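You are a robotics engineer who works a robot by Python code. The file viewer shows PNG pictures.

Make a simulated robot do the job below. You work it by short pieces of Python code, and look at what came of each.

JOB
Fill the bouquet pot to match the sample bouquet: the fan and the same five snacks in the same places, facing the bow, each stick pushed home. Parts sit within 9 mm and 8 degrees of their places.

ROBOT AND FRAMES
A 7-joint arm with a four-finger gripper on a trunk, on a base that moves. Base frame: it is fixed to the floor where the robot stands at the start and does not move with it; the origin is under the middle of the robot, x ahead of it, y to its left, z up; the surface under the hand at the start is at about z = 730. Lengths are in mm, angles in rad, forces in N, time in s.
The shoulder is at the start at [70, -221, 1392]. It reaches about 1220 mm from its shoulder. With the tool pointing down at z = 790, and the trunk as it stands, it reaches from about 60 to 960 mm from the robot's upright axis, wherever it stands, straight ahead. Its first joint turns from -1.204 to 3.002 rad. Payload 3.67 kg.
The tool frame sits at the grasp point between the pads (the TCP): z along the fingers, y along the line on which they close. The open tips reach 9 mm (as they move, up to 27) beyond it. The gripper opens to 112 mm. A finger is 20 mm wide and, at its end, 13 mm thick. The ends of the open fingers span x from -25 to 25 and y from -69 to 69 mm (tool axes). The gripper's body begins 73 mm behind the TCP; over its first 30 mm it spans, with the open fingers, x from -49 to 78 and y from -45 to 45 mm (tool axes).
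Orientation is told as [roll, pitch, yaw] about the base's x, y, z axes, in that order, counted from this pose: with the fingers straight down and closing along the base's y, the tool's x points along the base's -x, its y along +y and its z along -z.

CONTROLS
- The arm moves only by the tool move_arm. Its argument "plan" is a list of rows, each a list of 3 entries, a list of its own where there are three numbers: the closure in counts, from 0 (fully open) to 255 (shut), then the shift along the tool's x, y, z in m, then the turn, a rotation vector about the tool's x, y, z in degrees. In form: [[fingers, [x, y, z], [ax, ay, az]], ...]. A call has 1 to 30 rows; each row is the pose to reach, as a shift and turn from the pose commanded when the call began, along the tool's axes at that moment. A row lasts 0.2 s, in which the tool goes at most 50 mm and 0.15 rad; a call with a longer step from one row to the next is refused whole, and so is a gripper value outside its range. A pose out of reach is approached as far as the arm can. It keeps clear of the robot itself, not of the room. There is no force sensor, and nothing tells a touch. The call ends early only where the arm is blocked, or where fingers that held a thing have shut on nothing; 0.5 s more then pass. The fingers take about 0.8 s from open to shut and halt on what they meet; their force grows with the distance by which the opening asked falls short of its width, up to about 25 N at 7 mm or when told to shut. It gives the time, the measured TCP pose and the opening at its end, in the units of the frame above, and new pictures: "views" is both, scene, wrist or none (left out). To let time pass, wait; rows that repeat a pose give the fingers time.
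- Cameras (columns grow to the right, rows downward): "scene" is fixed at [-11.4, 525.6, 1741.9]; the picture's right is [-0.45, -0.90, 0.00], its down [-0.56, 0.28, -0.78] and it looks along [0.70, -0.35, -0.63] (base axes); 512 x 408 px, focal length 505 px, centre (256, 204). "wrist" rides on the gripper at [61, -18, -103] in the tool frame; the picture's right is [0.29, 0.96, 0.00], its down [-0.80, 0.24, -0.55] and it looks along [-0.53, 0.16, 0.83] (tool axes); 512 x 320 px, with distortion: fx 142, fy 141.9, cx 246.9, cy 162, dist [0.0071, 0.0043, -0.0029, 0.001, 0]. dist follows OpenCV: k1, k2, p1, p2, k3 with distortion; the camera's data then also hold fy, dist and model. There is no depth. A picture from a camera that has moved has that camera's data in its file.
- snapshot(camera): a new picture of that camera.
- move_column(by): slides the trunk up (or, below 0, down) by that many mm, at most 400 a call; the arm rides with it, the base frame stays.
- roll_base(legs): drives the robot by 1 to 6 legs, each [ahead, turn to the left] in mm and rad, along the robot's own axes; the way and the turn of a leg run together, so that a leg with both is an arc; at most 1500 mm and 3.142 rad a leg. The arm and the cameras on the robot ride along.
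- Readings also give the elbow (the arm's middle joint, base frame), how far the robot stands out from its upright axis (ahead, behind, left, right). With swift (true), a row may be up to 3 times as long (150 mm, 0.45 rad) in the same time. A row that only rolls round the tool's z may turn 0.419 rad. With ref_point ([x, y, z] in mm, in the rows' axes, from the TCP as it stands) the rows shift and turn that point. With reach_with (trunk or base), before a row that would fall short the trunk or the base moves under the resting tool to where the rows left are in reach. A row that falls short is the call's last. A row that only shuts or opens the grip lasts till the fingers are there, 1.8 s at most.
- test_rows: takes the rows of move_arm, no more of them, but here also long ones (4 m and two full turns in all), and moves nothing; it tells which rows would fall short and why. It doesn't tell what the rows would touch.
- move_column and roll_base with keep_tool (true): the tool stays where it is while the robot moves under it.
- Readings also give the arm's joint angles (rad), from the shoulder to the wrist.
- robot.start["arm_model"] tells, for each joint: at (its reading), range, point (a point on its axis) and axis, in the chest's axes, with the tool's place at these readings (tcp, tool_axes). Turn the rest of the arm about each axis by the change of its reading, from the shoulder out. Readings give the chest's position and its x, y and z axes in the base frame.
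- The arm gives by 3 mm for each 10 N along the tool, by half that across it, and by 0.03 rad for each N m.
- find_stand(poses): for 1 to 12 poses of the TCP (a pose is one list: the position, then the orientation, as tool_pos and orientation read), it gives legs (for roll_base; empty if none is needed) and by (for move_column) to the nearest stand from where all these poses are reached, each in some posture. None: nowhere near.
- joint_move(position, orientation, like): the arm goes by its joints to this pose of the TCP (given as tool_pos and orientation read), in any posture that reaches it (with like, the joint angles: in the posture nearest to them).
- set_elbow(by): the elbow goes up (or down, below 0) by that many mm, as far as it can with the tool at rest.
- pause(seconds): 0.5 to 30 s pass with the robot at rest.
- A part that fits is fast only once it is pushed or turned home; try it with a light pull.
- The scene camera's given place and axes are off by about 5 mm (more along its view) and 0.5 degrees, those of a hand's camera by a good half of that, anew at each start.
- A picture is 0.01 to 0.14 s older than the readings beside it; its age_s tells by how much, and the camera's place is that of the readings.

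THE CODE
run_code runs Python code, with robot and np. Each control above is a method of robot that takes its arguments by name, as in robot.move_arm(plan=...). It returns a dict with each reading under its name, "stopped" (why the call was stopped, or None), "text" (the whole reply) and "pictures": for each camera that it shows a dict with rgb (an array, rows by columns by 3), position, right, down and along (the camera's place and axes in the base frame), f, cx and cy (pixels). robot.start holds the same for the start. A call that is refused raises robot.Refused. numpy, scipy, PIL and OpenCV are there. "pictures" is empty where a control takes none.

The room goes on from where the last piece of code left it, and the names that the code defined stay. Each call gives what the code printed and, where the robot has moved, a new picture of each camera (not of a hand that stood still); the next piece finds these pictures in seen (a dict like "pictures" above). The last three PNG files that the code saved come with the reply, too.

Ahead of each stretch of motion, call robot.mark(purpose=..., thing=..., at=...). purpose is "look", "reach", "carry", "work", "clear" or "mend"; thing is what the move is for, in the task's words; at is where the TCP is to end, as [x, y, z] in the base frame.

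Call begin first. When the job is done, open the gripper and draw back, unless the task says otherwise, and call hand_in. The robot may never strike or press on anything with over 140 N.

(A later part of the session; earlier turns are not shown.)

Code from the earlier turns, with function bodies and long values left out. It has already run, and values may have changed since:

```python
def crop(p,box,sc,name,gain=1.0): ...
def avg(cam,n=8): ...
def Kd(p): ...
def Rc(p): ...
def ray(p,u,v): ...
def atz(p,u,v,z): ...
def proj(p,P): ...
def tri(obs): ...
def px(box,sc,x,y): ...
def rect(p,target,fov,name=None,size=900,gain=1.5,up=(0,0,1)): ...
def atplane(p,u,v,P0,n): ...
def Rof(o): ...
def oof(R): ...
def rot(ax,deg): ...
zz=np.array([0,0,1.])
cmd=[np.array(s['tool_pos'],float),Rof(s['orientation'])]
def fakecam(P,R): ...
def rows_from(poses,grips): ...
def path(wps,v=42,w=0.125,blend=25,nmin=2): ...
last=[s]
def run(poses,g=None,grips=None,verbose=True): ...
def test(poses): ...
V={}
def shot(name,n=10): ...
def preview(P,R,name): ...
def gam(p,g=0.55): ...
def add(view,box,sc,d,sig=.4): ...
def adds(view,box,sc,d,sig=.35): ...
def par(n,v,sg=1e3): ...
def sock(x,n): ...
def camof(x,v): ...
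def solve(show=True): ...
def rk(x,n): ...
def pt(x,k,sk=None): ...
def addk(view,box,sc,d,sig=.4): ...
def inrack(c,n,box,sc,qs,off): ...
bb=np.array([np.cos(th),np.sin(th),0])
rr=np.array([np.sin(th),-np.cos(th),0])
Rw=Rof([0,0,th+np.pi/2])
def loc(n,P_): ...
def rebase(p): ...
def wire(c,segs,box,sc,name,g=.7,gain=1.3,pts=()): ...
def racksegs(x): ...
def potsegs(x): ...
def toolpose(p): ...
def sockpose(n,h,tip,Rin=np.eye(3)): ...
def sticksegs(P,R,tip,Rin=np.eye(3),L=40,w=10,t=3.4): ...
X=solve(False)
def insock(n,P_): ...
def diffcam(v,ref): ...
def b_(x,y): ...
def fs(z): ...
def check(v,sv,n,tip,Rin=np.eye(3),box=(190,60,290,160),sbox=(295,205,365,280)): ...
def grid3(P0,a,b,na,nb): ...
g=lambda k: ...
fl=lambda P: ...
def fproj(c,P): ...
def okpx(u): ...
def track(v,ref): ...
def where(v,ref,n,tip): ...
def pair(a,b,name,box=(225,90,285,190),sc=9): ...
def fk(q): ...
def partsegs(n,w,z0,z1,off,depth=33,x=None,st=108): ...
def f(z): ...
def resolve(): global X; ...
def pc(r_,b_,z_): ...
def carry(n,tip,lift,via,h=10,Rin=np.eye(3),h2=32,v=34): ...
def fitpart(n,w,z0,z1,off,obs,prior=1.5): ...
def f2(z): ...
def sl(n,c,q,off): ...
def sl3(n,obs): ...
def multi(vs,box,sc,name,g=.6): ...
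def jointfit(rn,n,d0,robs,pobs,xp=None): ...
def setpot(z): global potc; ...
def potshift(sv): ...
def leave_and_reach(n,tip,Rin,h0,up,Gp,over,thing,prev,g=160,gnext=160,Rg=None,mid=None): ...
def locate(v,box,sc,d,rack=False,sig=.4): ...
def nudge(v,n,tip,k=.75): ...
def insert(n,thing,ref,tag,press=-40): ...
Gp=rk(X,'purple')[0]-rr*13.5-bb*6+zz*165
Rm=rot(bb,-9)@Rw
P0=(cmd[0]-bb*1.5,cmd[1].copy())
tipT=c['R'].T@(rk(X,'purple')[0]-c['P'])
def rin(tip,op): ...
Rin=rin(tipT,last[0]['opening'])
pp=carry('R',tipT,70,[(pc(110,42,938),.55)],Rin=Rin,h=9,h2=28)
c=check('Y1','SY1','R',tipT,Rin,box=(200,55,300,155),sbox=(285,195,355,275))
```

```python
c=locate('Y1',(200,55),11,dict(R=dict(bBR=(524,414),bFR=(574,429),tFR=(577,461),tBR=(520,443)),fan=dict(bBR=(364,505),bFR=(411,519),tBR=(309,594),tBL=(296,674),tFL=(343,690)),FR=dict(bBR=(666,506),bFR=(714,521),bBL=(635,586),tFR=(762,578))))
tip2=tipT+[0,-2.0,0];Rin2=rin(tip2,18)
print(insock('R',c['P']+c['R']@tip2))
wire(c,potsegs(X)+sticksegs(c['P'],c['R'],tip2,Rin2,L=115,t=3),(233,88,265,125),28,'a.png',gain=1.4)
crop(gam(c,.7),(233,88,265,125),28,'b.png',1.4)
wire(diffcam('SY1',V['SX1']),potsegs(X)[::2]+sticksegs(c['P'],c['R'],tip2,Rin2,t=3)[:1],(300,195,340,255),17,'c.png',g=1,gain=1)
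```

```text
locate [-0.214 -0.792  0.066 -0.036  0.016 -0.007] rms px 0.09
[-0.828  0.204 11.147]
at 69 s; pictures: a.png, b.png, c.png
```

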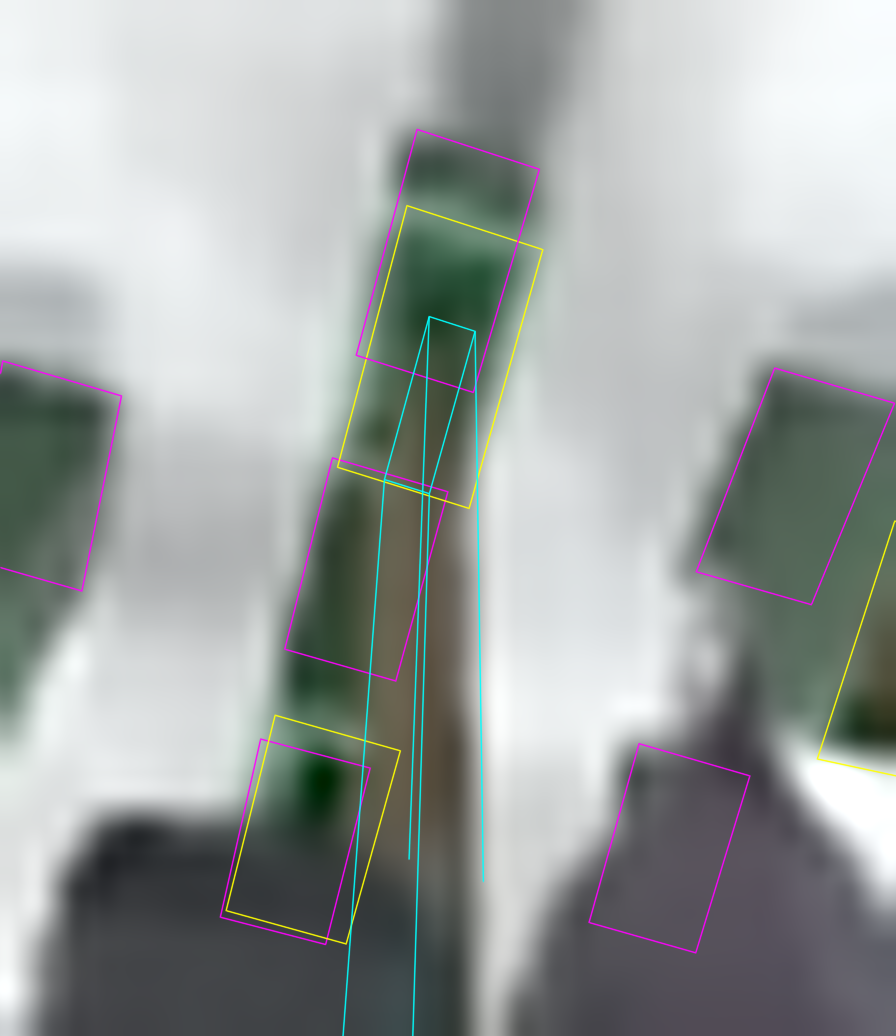

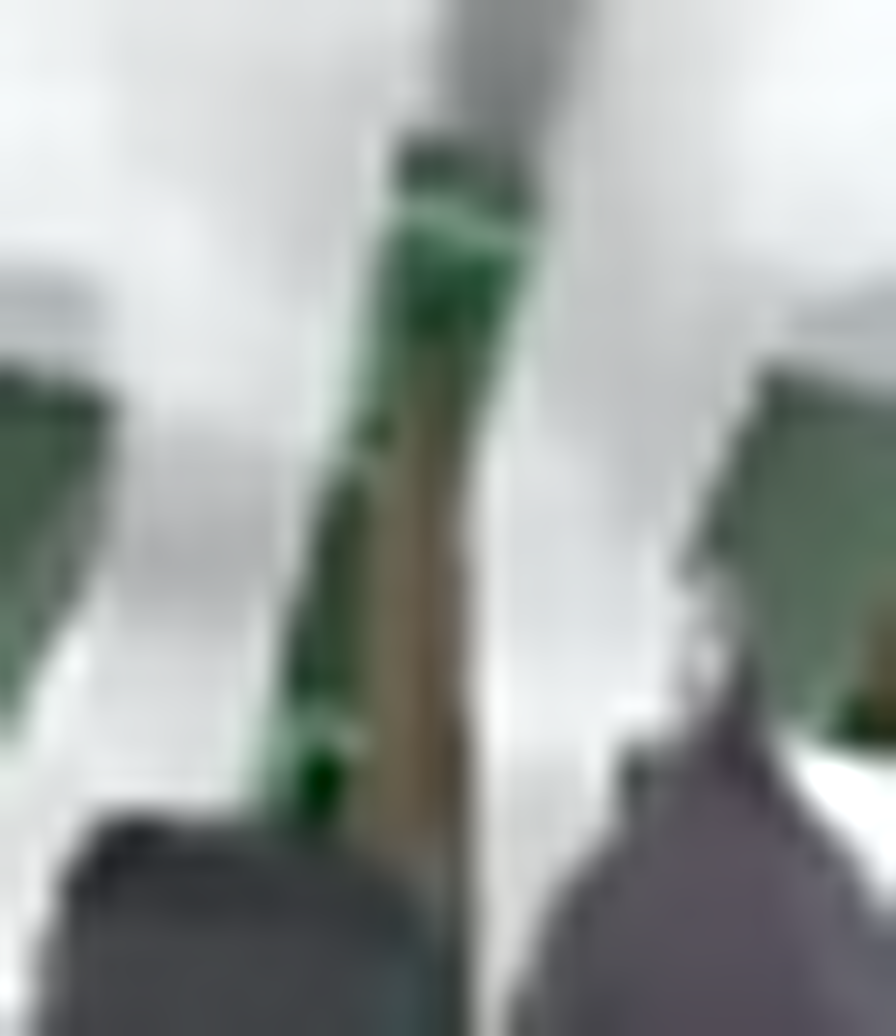

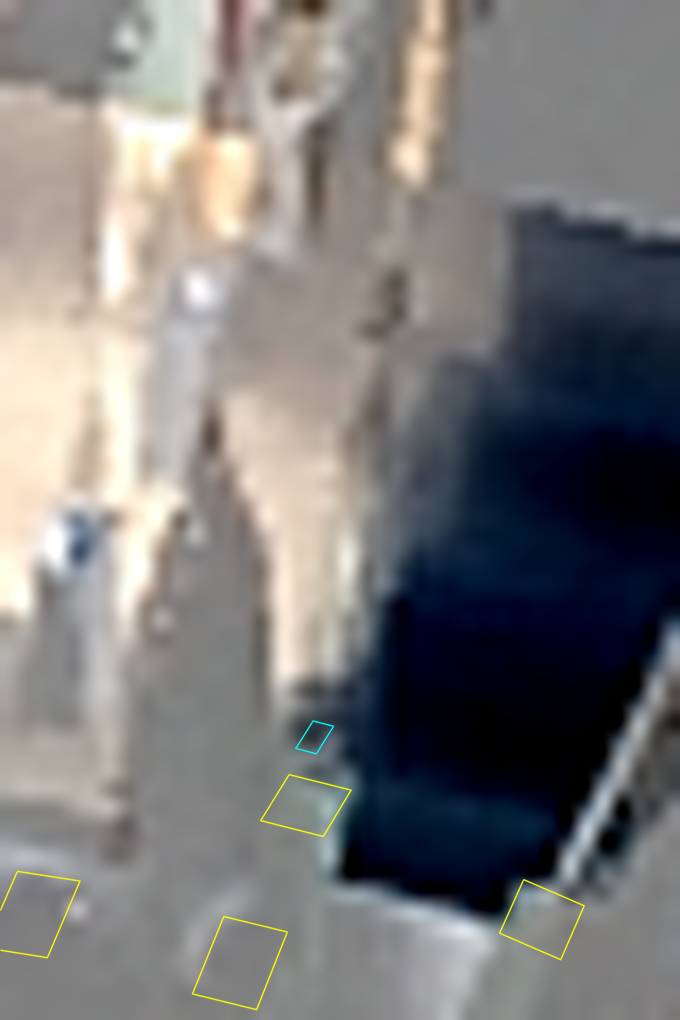

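```python
tipT=tip2+[-.4,-.3,0];Rin=rin(tipT,18);cmd[0]=camof(X,'Y1')['P'].copy()
run([sockpose('R',h,tipT,Rin) for h in (7,3,3)])
shot('Y2',6);c=where('Y2','Y1','R',tipT);e=insock('R',c['P']+c['R']@tipT)
if abs(e[:2]).max()<2.5:
    nudge('Y2','R',tipT);insert('R','purple snack','Y2','Y3')
```

```text
t 69.4 stopped None pos [752.7, -24.2, 1075.7] err(tool) [-0.605 -1.269 -0.214] rot(tool,deg) [-0.117  0.161  0.009] open 18.0 q [1.937, 0.379, 0.81, 1.613, -0.838, -0.93, -1.536]
Y2 seen [ 0.221 -0.795  2.973] read [-0.197 -0.521  3.227] asked [0. 0. 3.]
t 70.4 stopped None pos [750.3, -22.4, 1061.6] err(tool) [ 0.627 -0.739  1.134] rot(tool,deg) [-0.141  0.104  0.12 ] open 18.0 q [1.923, 0.372, 0.803, 1.609, -0.841, -0.913, -1.536]
Y3a seen [ 0.921  0.016 -9.551] read [  0.578   0.529 -10.396] asked [  0.  -0. -10.]
t 71.9 stopped None pos [746.2, -16.7, 1039.2] err(tool) [ 0.394 -1.689 -5.4  ] rot(tool,deg) [0.284 0.562 0.005] open 18.0 q [1.902, 0.353, 0.785, 1.611, -0.857, -0.871, -1.522]
Y3b seen [  1.617   0.729 -33.843] read [  1.599   1.619 -33.642] asked [ -0.  -0. -40.]
[0.2, -1.0, 1393.3]
at 72 s; pictures: scene, wrist, a.png
```

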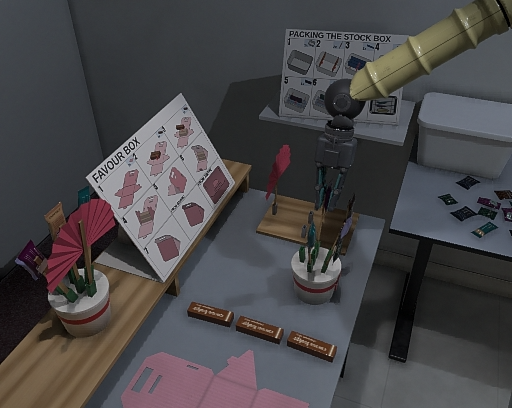

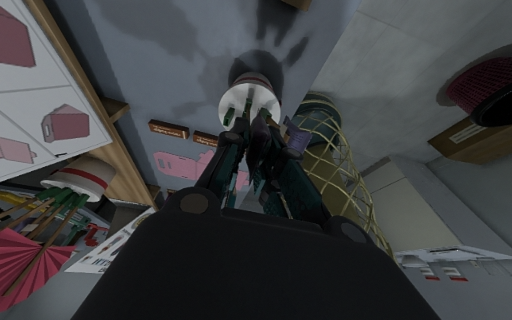

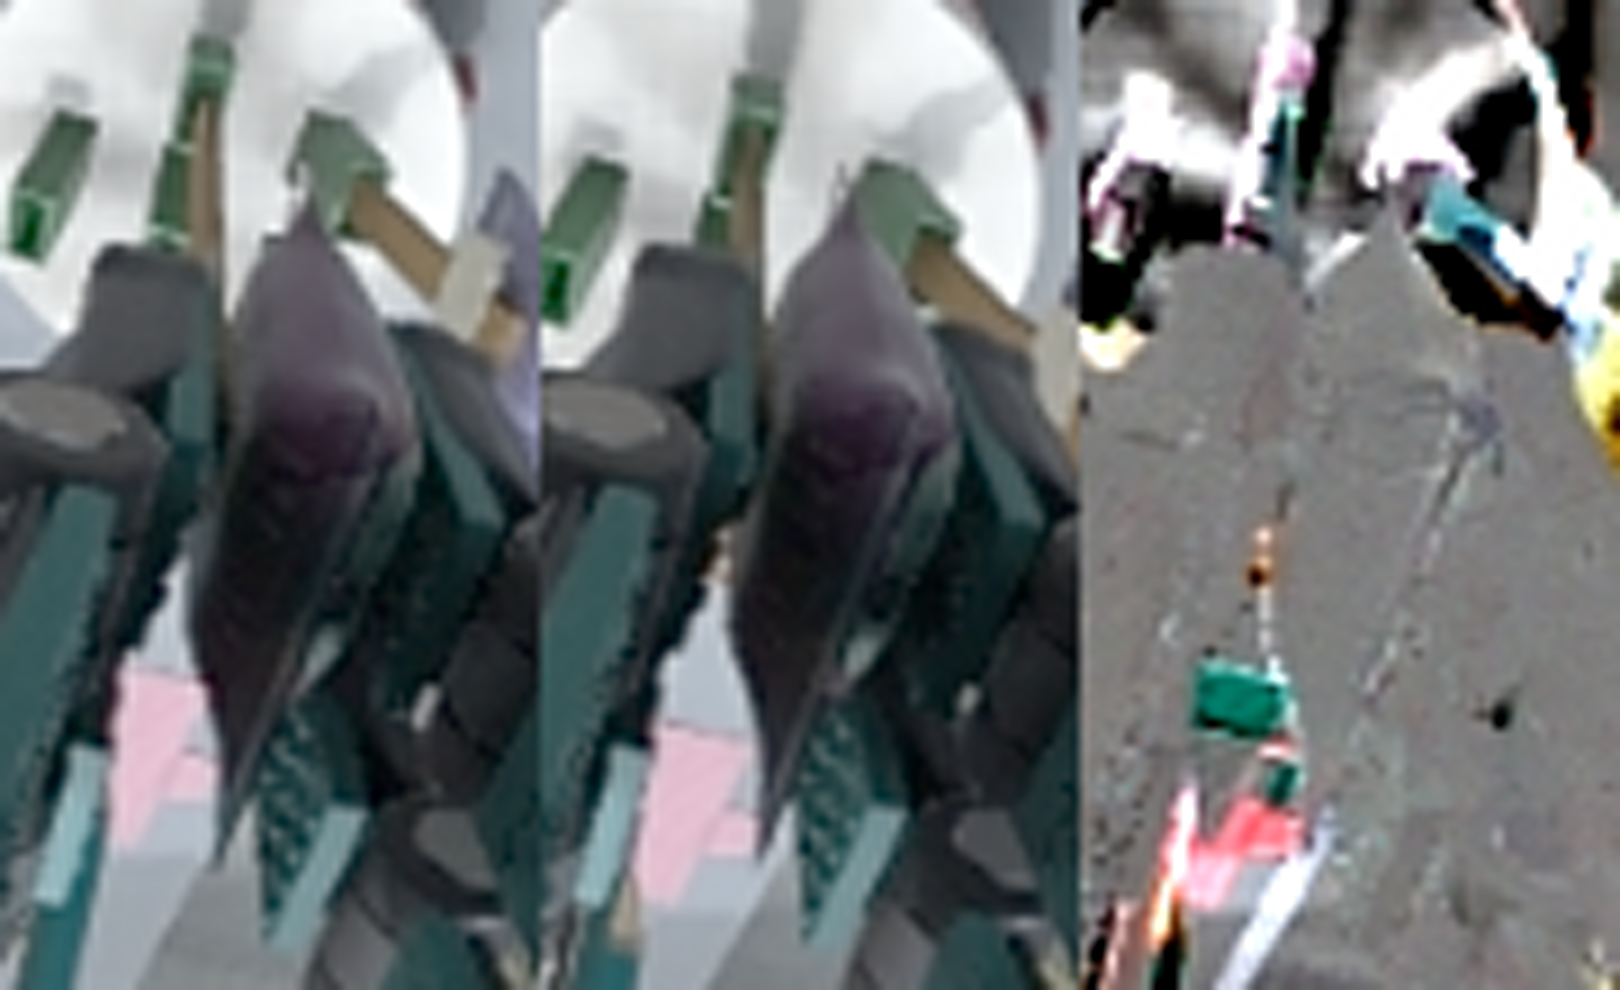

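```python
Gn=rk(X,'tan')[0]-rr*13.5-bb*8.5+zz*165
leave_and_reach('R',tipT,Rin,-35,76,Gn,92,'tan snack','purple snack',gnext=135)
shot('Z1');V['SZ1']=avg('scene',12);c=camof(X,'Z1');print(loc('tan',c['P']))
wire(c,racksegs(X),(150,50,350,250),5.5,'a.png')
c=track('let_R','Y3b');wire(c,potsegs(X)[::2]+partsegs('R',36.5,117,194,-8,depth=34.5,st=165),(215,85,315,225),7,'b.png')
wire(camof(X,'SZ1'),potsegs(X)[::2]+partsegs('L',36,117,205,-7,depth=34.5,st=165)+partsegs('R',36.5,117,194,-8,depth=34.5,st=165),(280,150,370,290),8,'c.png')
```

```text
t 72.7 stopped None pos [744.9, -17.6, 1038.3] err(tool) [ 0.447 -0.069  0.512] rot(tool,deg) [-0.043  0.219  0.064] open 41.7 q [1.897, 0.354, 0.787, 1.607, -0.852, -0.876, -1.527]
t 76.0 stopped None pos [953.1, -140.1, 956.5] err(tool) [-0.68   0.096 -0.129] rot(tool,deg) [ 0.115  0.114 -0.225] open 52.8 q [1.691, 0.234, 0.717, 1.004, -0.944, -0.984, -1.789]
[-14.399  -7.657 165.336]
at 76 s; pictures: scene, wrist, a.png, b.png, c.png
```

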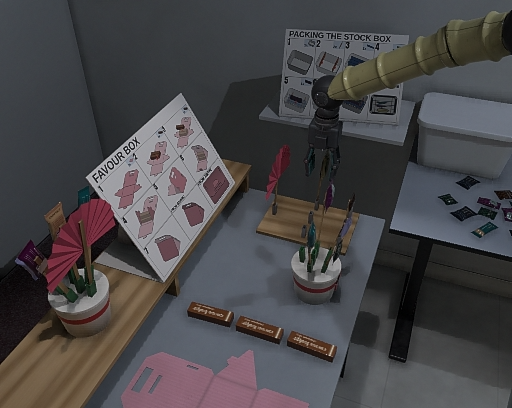

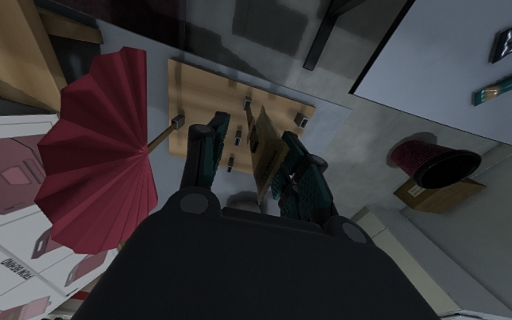

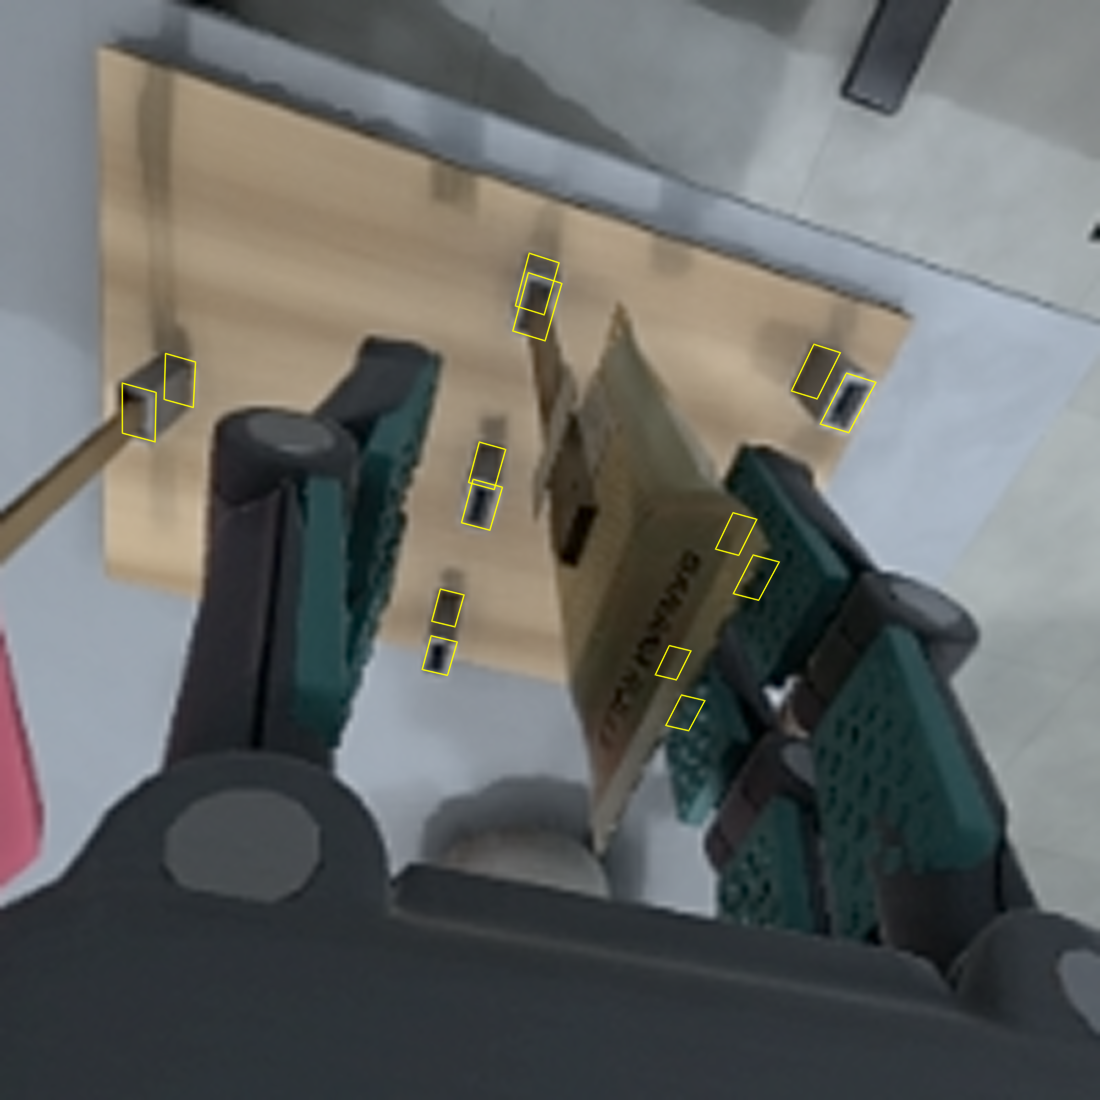

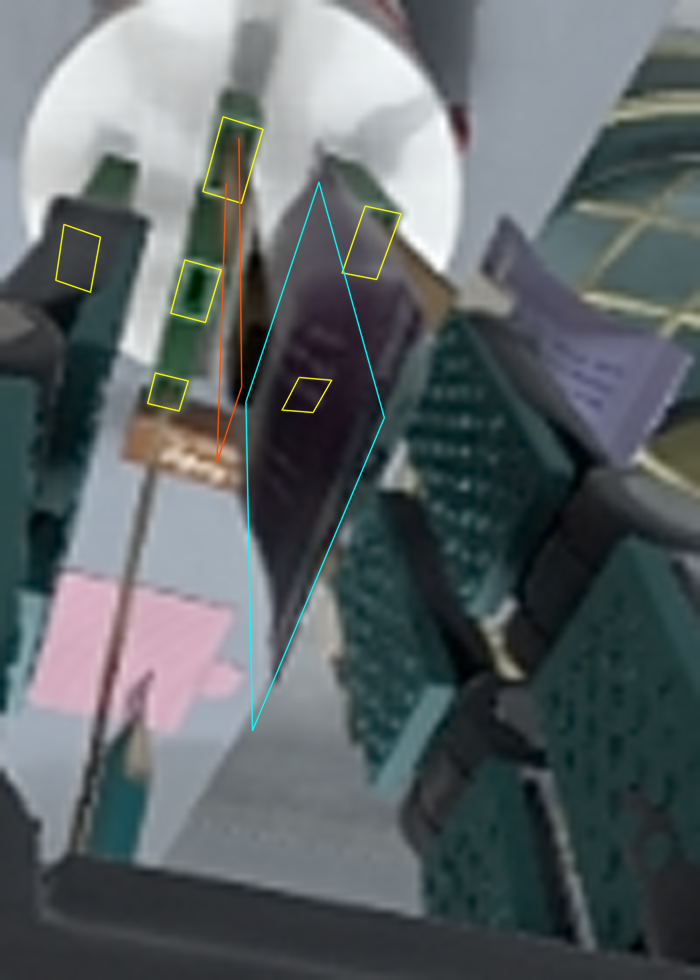

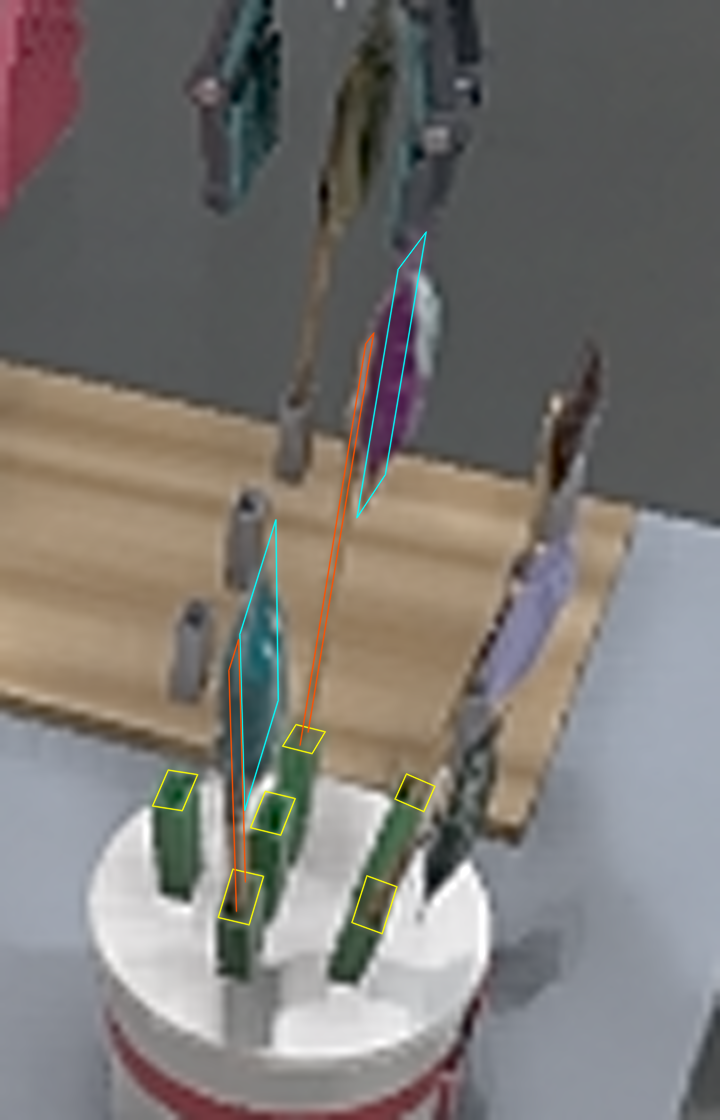

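```python
robot.mark(purpose='reach',thing='tan snack',at=Gn.tolist())
P0=(cmd[0]+bb*1.2,cmd[1].copy());run([P0,P0],grips=[175,255])
shot('Z2');c=camof(X,'Z2');print(loc('tan',c['P']))
tipT=c['R'].T@(rk(X,'tan')[0]-c['P']);print(tipT);op=last[0]['opening']
assert 9<op<24
tipT[1]+=.8;Rin=rin(tipT,op);cmd[0]=c['P'].copy()
robot.mark(purpose='carry',thing='tan snack',at=sockpose('M',-34.5,tipT,Rin)[0].tolist())
pp=carry('M',tipT,72,[(pc(105,68,945),.6),(pc(20,42,952),.9)],Rin=Rin,h=8,h2=30);run(pp+[pp[-1]])
shot('a1',14);V['Sa1']=avg('scene',12)
c=check('a1','Sa1','M',tipT,Rin,box=(200,55,300,155),sbox=(285,195,355,275))
```

```text
t 76.7 stopped None pos [953.9, -138.9, 956.9] err(tool) [-1.029 -0.103 -0.529] rot(tool,deg) [ 0.172  0.057 -0.111] open 16.8 q [1.691, 0.234, 0.719, 1.002, -0.942, -0.983, -1.792]
[-13.891  -6.853 165.829]
[ 13.728  -6.48  165.857]
t 80.2 stopped None pos [692.5, 36.5, 1083.8] err(tool) [-1.654  1.427  3.249] rot(tool,deg) [ 0.135 -0.112  0.209] open 16.8 q [2.115, 0.148, 0.688, 1.806, -1.044, -0.763, -1.148]
tip in socket [-1.594 -1.081  5.275]
at 80 s; pictures: scene, wrist, a.png, b.png, c.png
```

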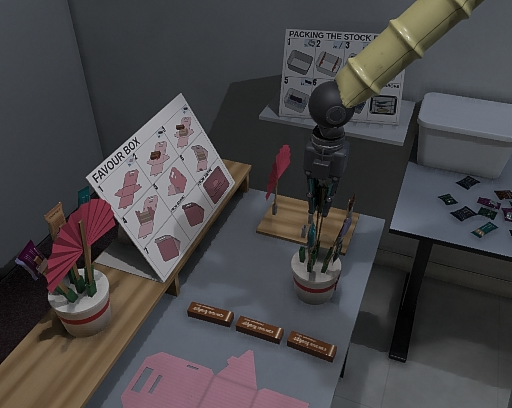

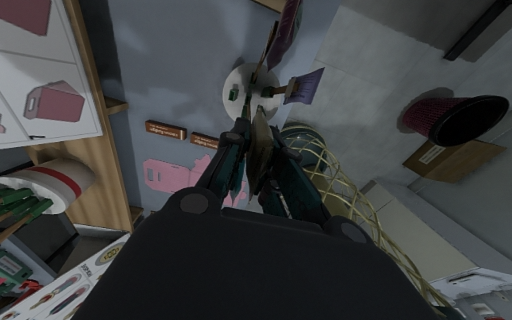

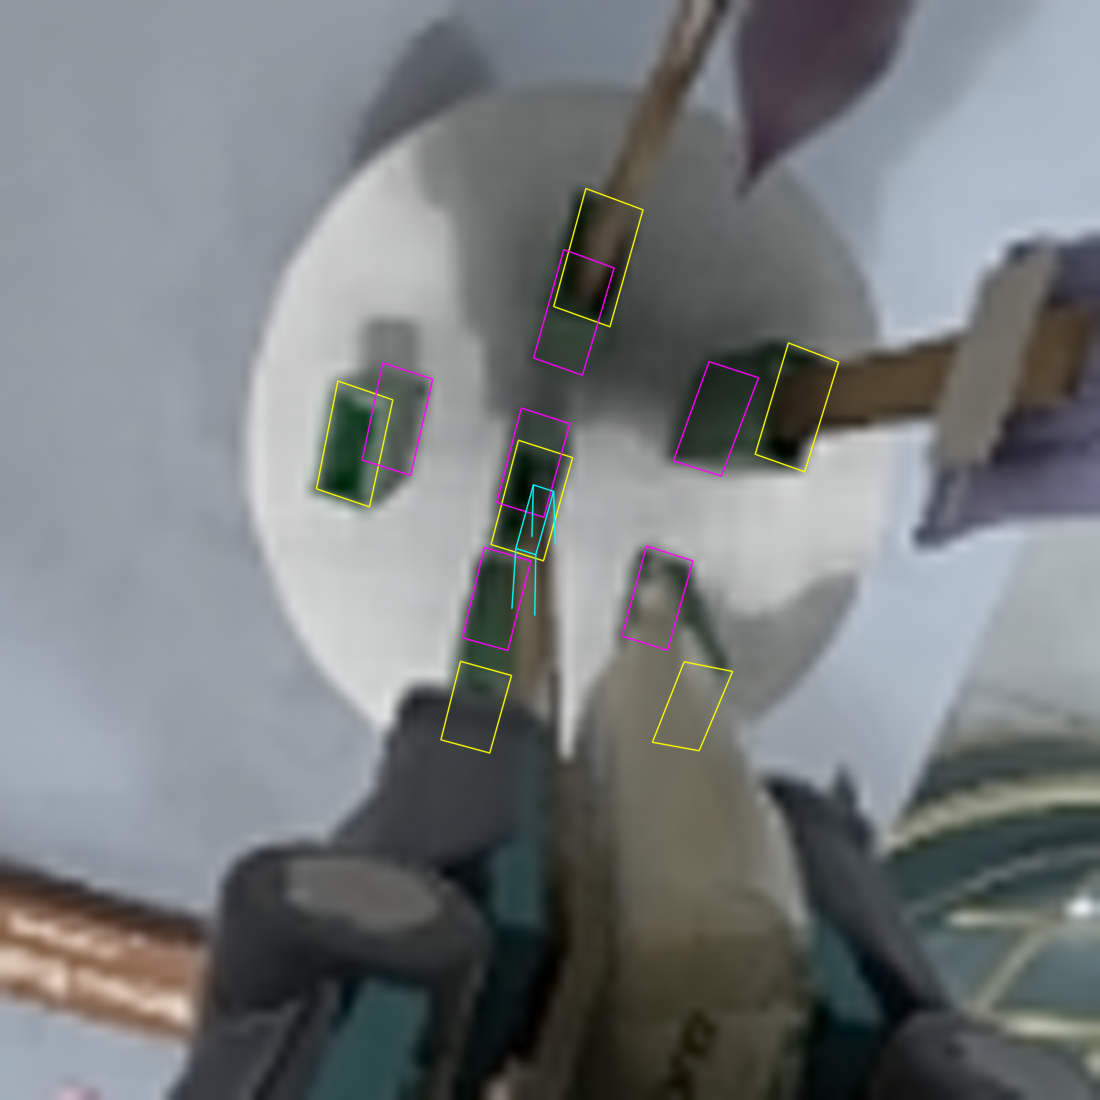

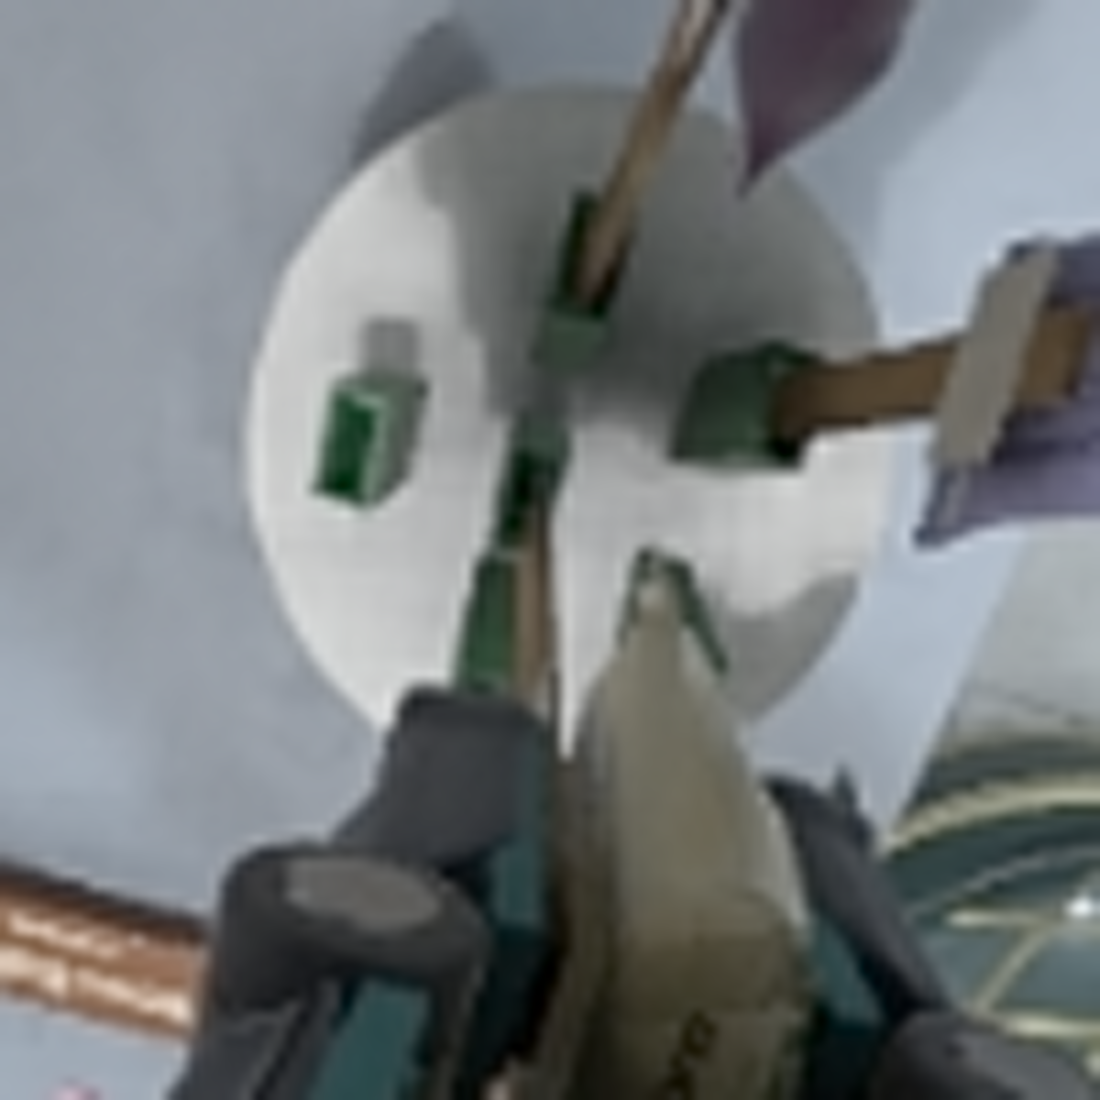

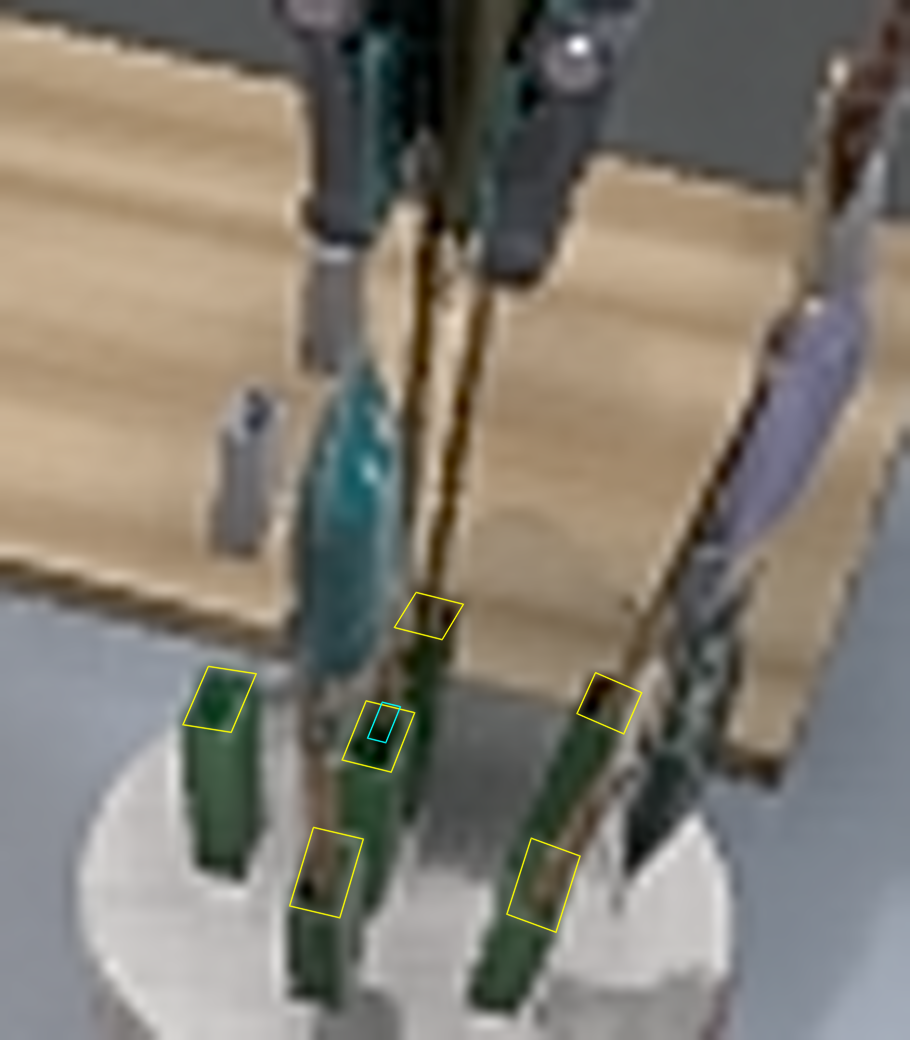

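```python
c=locate('a1',(200,55),11,dict(R=dict(tBR=(580,189),bBL=(529,358),bFL=(578,375)),fan=dict(bFR=(429,380),tBR=(334,382),tBL=(311,490),tFL=(365,508),bFL=(407,476)),M=dict(tFR=(568,458),bBR=(517,409),tBL=(487,545)),FR=dict(bBL=(669,461),tFL=(799,471),tBR=(783,343)),FL=dict(bBR=(641,546),tFR=(729,672))))
tip2=tipT+[0,.2,0];Rin2=rin(tip2,op)
print(insock('M',c['P']+c['R']@tip2))
wire(c,potsegs(X)+sticksegs(c['P'],c['R'],tip2,Rin2,L=115,t=3),(233,88,265,125),28,'a.png',gain=1.6)
crop(gam(c,.6),(233,88,265,125),28,'b.png',1.5)
```

```text
locate [-0.182 -0.573  0.037 -0.025  0.01  -0.017] rms px 0.05
[-1.27  -1.883  5.309]
at 80 s; pictures: a.png, b.png
```

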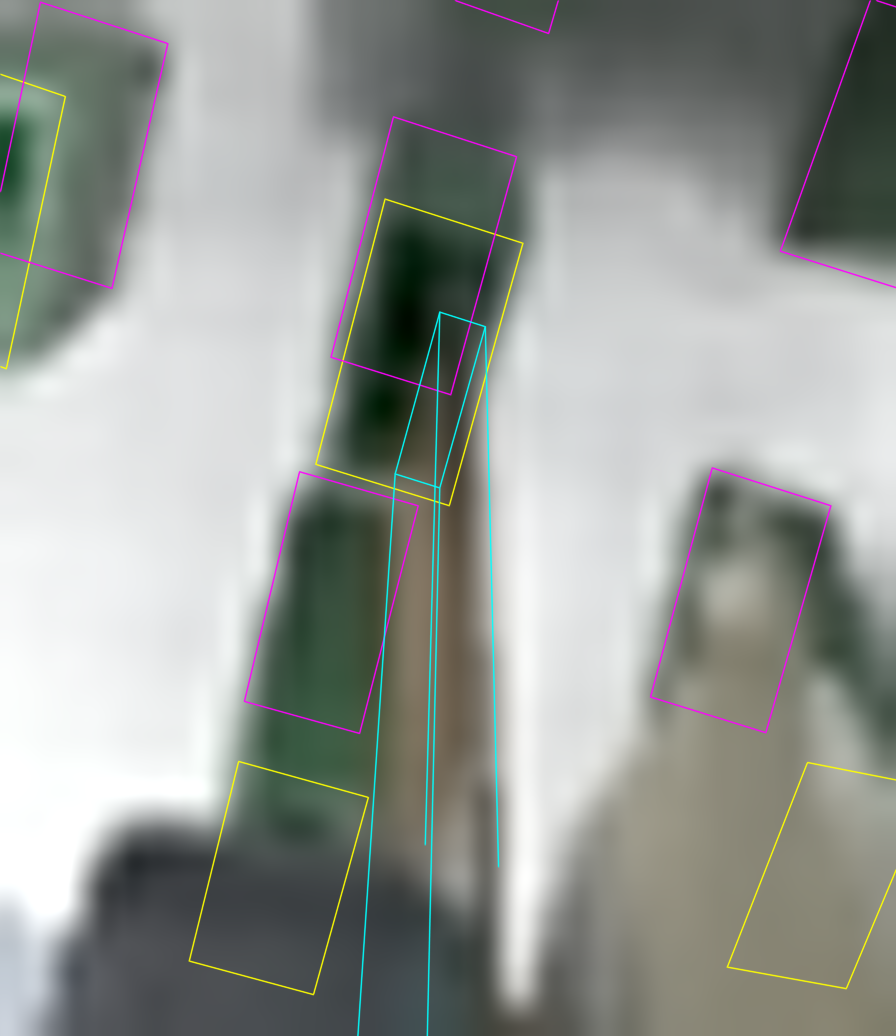

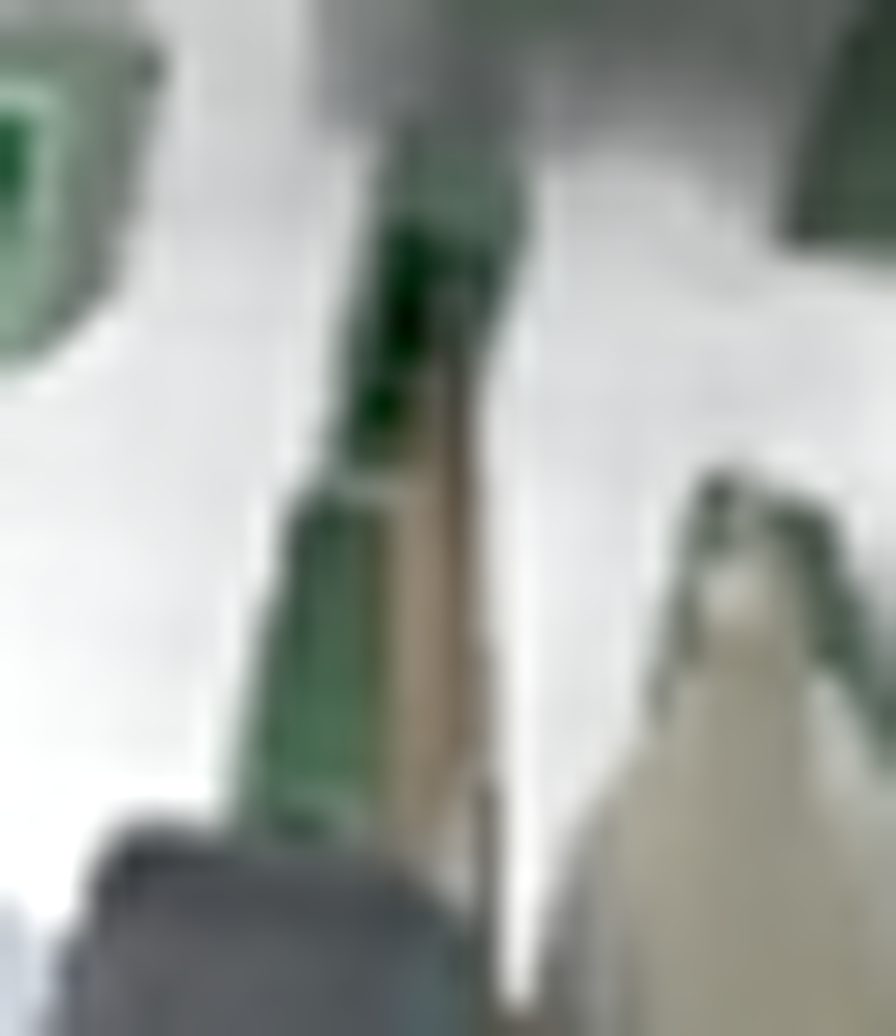

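```python
tipT=tip2+[0,-.3,0];Rin=rin(tipT,op);cmd[0]=camof(X,'a1')['P'].copy()
def insert(n,thing,ref,tag,press=-40,hs=(4,2,-3,-10)):
    robot.mark(purpose='work',thing=thing,at=sockpose(n,-34.5,tipT,Rin)[0].tolist())
    run([sockpose(n,h,tipT,Rin) for h in hs])
    shot(tag+'a',6);c=where(tag+'a',ref,n,tipT)
    if insock(n,c['P']+c['R']@tipT)[2]>-6.5: print('held up');return False
    nudge(tag+'a',n,tipT,.5)
    run([sockpose(n,h,tipT,Rin) for h in (-18,-27,-33,-37,press,press,press)])
    shot(tag+'b',8);where(tag+'b',tag+'a',n,tipT);print(last[0]['chest position']);pair(ref,tag+'b','a.png',box=(225,90,285,200));return True
insert('M','tan snack','a1','a2')
crop(gam(V['Z1'],.7),(20,35,200,265),5,'b.png',1.4)
crop(gam(V['V1'],.7),(0,0,200,220),5,'c.png',1.4)
```

```text
t 81.5 stopped None pos [695.7, 37.3, 1070.0] err(tool) [-0.024 -1.475 -0.918] rot(tool,deg) [ 0.172 -0.112  0.209] open 16.8 q [2.098, 0.138, 0.675, 1.796, -1.052, -0.747, -1.147]
a2a seen [ 0.333  0.674 -9.322] read [-0.452  1.358 -8.32 ] asked [ -0.  -0. -10.]
t 82.9 stopped None pos [694.6, 37.2, 1044.7] err(tool) [-0.711 -0.655 -5.626] rot(tool,deg) [0.114 0.233 0.377] open 16.3 q [2.061, 0.12, 0.661, 1.778, -1.08, -0.724, -1.126]
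a2b seen [  0.832   1.472 -34.702] read [  0.059   1.603 -34.251] asked [ -0.  -0. -40.]
[-0.6, -0.4, 1391.6]
at 83 s; pictures: scene, wrist, a.png, b.png, c.png
```

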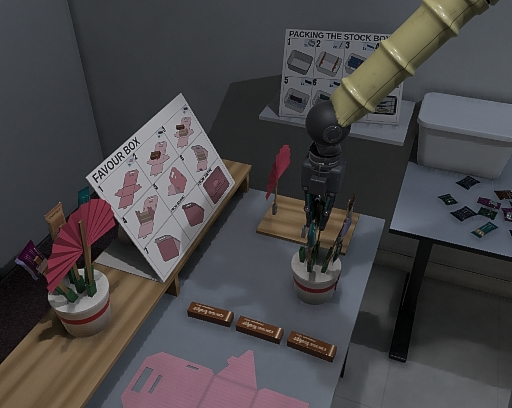

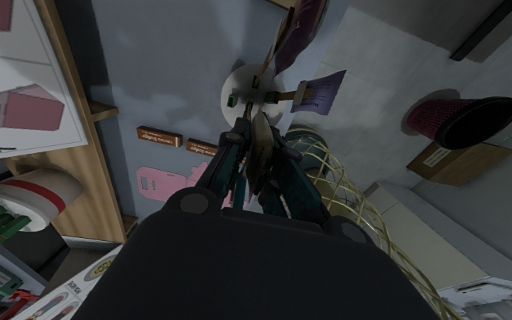

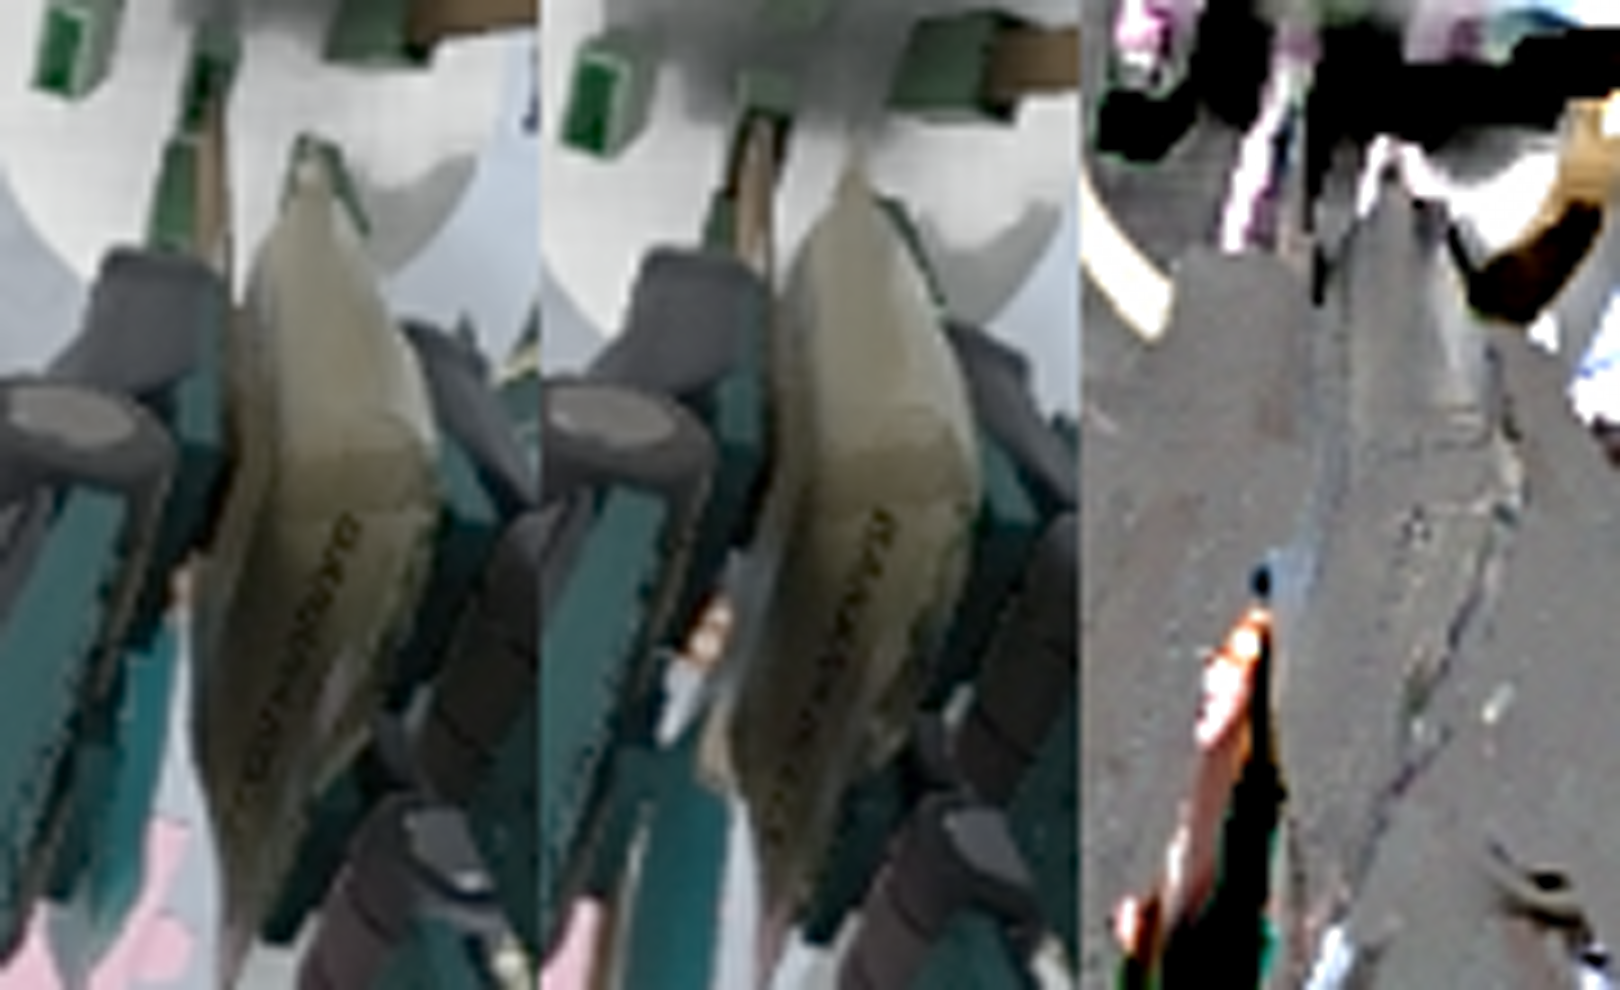

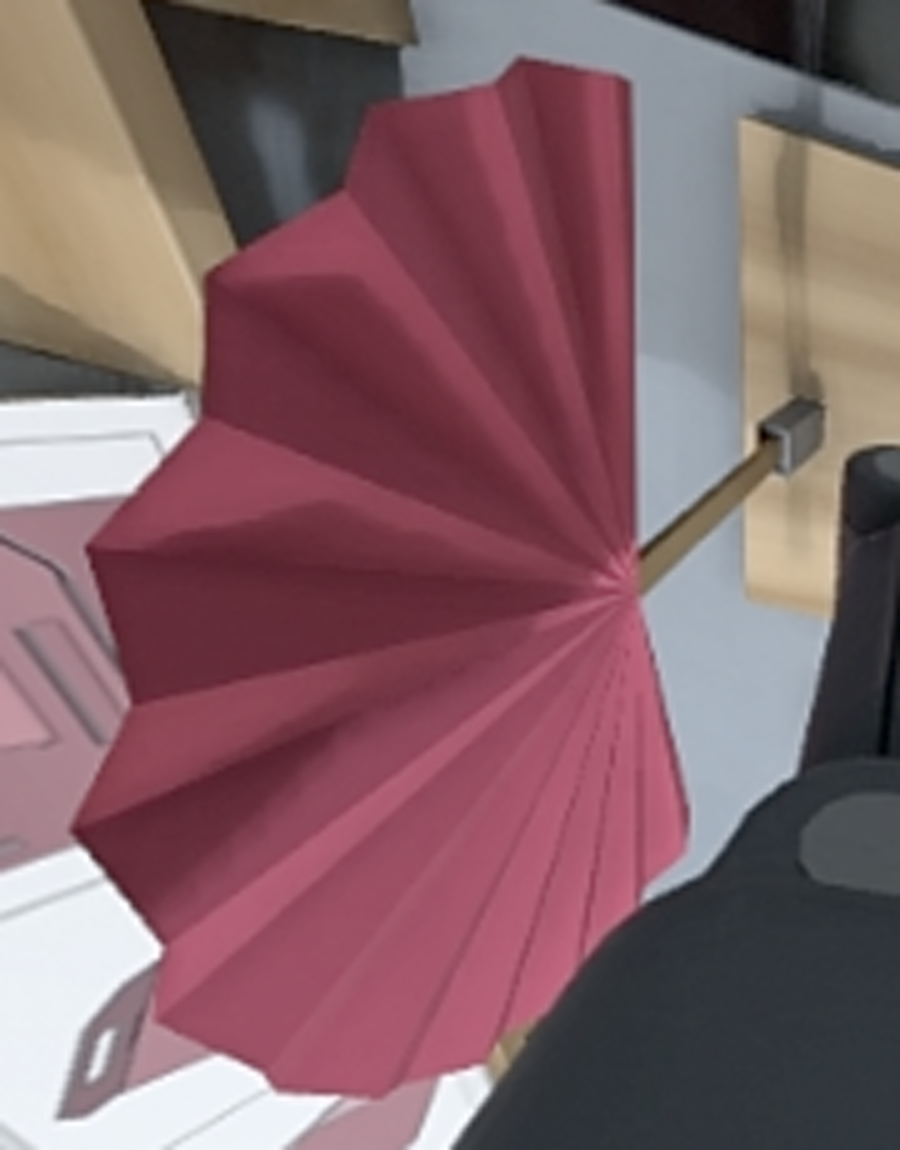

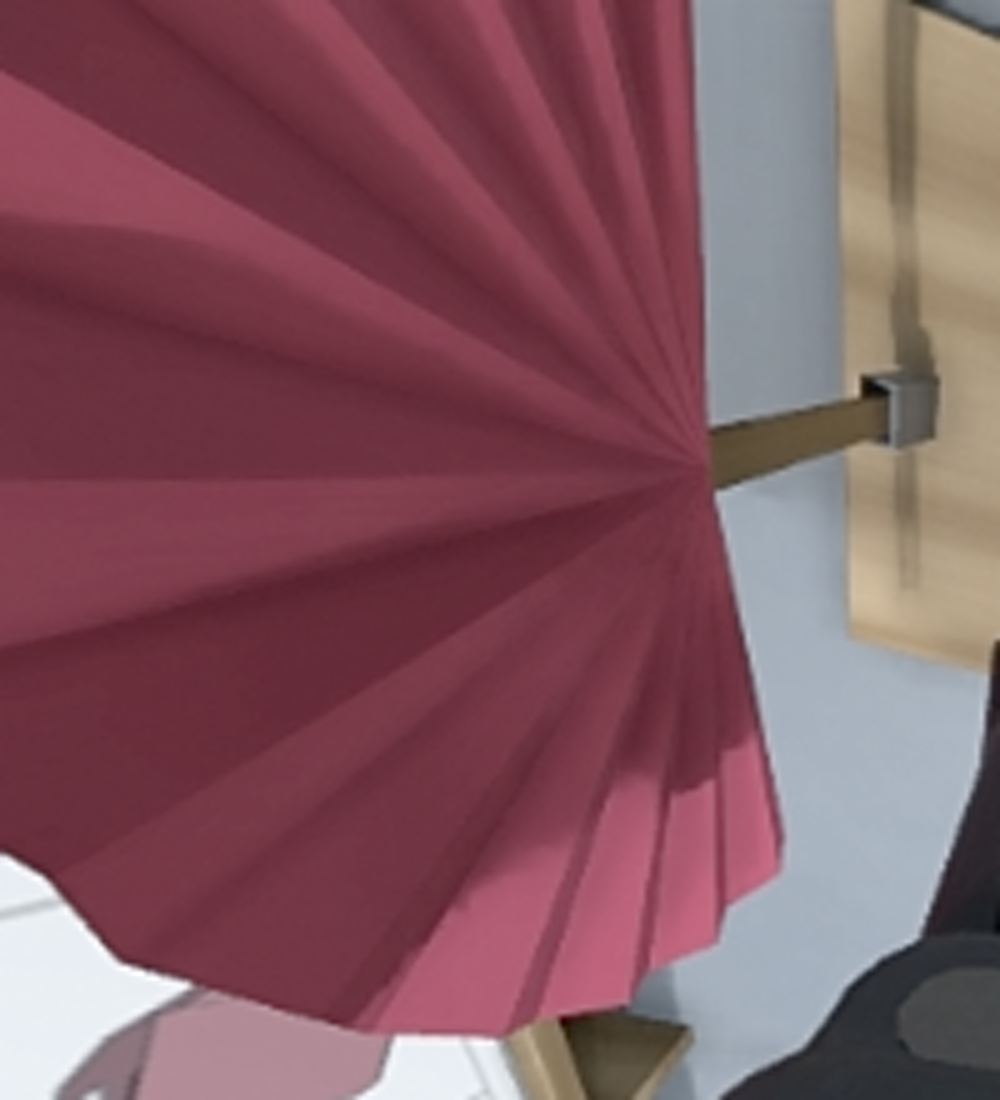

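```python
cZ,cV=camof(X,'Z1'),camof(X,'V1')
P_,e=tri([(cZ,*px((20,35),5,632,583)),(cV,*px((0,0),5,703,470))]);print('hub',loc('fan',P_),e)
P_,e=tri([(cZ,*px((20,35),5,691,815)),(cV,*px((0,0),5,785,838))]);print('left corner',loc('fan',P_),e)
hub=tri([(cZ,*px((20,35),5,632,583)),(cV,*px((0,0),5,703,470))])[0]
for q in [(205,275),(203,420),(85,547),(131,706),(72,830),(163,946),(155,1018)]:
    d=ray(cZ,*px((20,35),5,*q));o=cZ['position']-hub;B_=d@o;D_=B_*B_-(o@o-100**2)
    print(q,[loc('fan',cZ['position']+d*(-B_+sg*np.sqrt(max(D_,0)))) for sg in(-1,)])
Gf=rk(X,'fan')[0]-rr*13.5-bb*6+zz*195
print(test([(Gf+zz*80,Rw),(Gf,Rw),(Gf+zz*130,Rw)]))
```

```text
hub [ -2.301  -2.671 120.978] [array([ 0.3, -0. ]), array([-0.5, -0.1])]
left corner [-98.461  -5.789 109.628] [array([ 0.2, -0. ]), array([-0.3,  0. ])]
(205, 275) [array([ 74.115,  -3.27 , 185.479])]
(203, 420) [array([ 63.23 ,  -8.963, 196.252])]
(85, 547) [array([ 51.122,  -3.686, 205.506])]
(131, 706) [array([ 37.342,  -8.85 , 212.576])]
(72, 830) [array([ 22.503,  -3.465, 217.85 ])]
(163, 946) [array([  6.085,  -7.789, 220.494])]
(155, 1018) [array([-12.282,  -0.379, 220.452])]
every row is in reach
at 83 s; pictures: scene, wrist
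```

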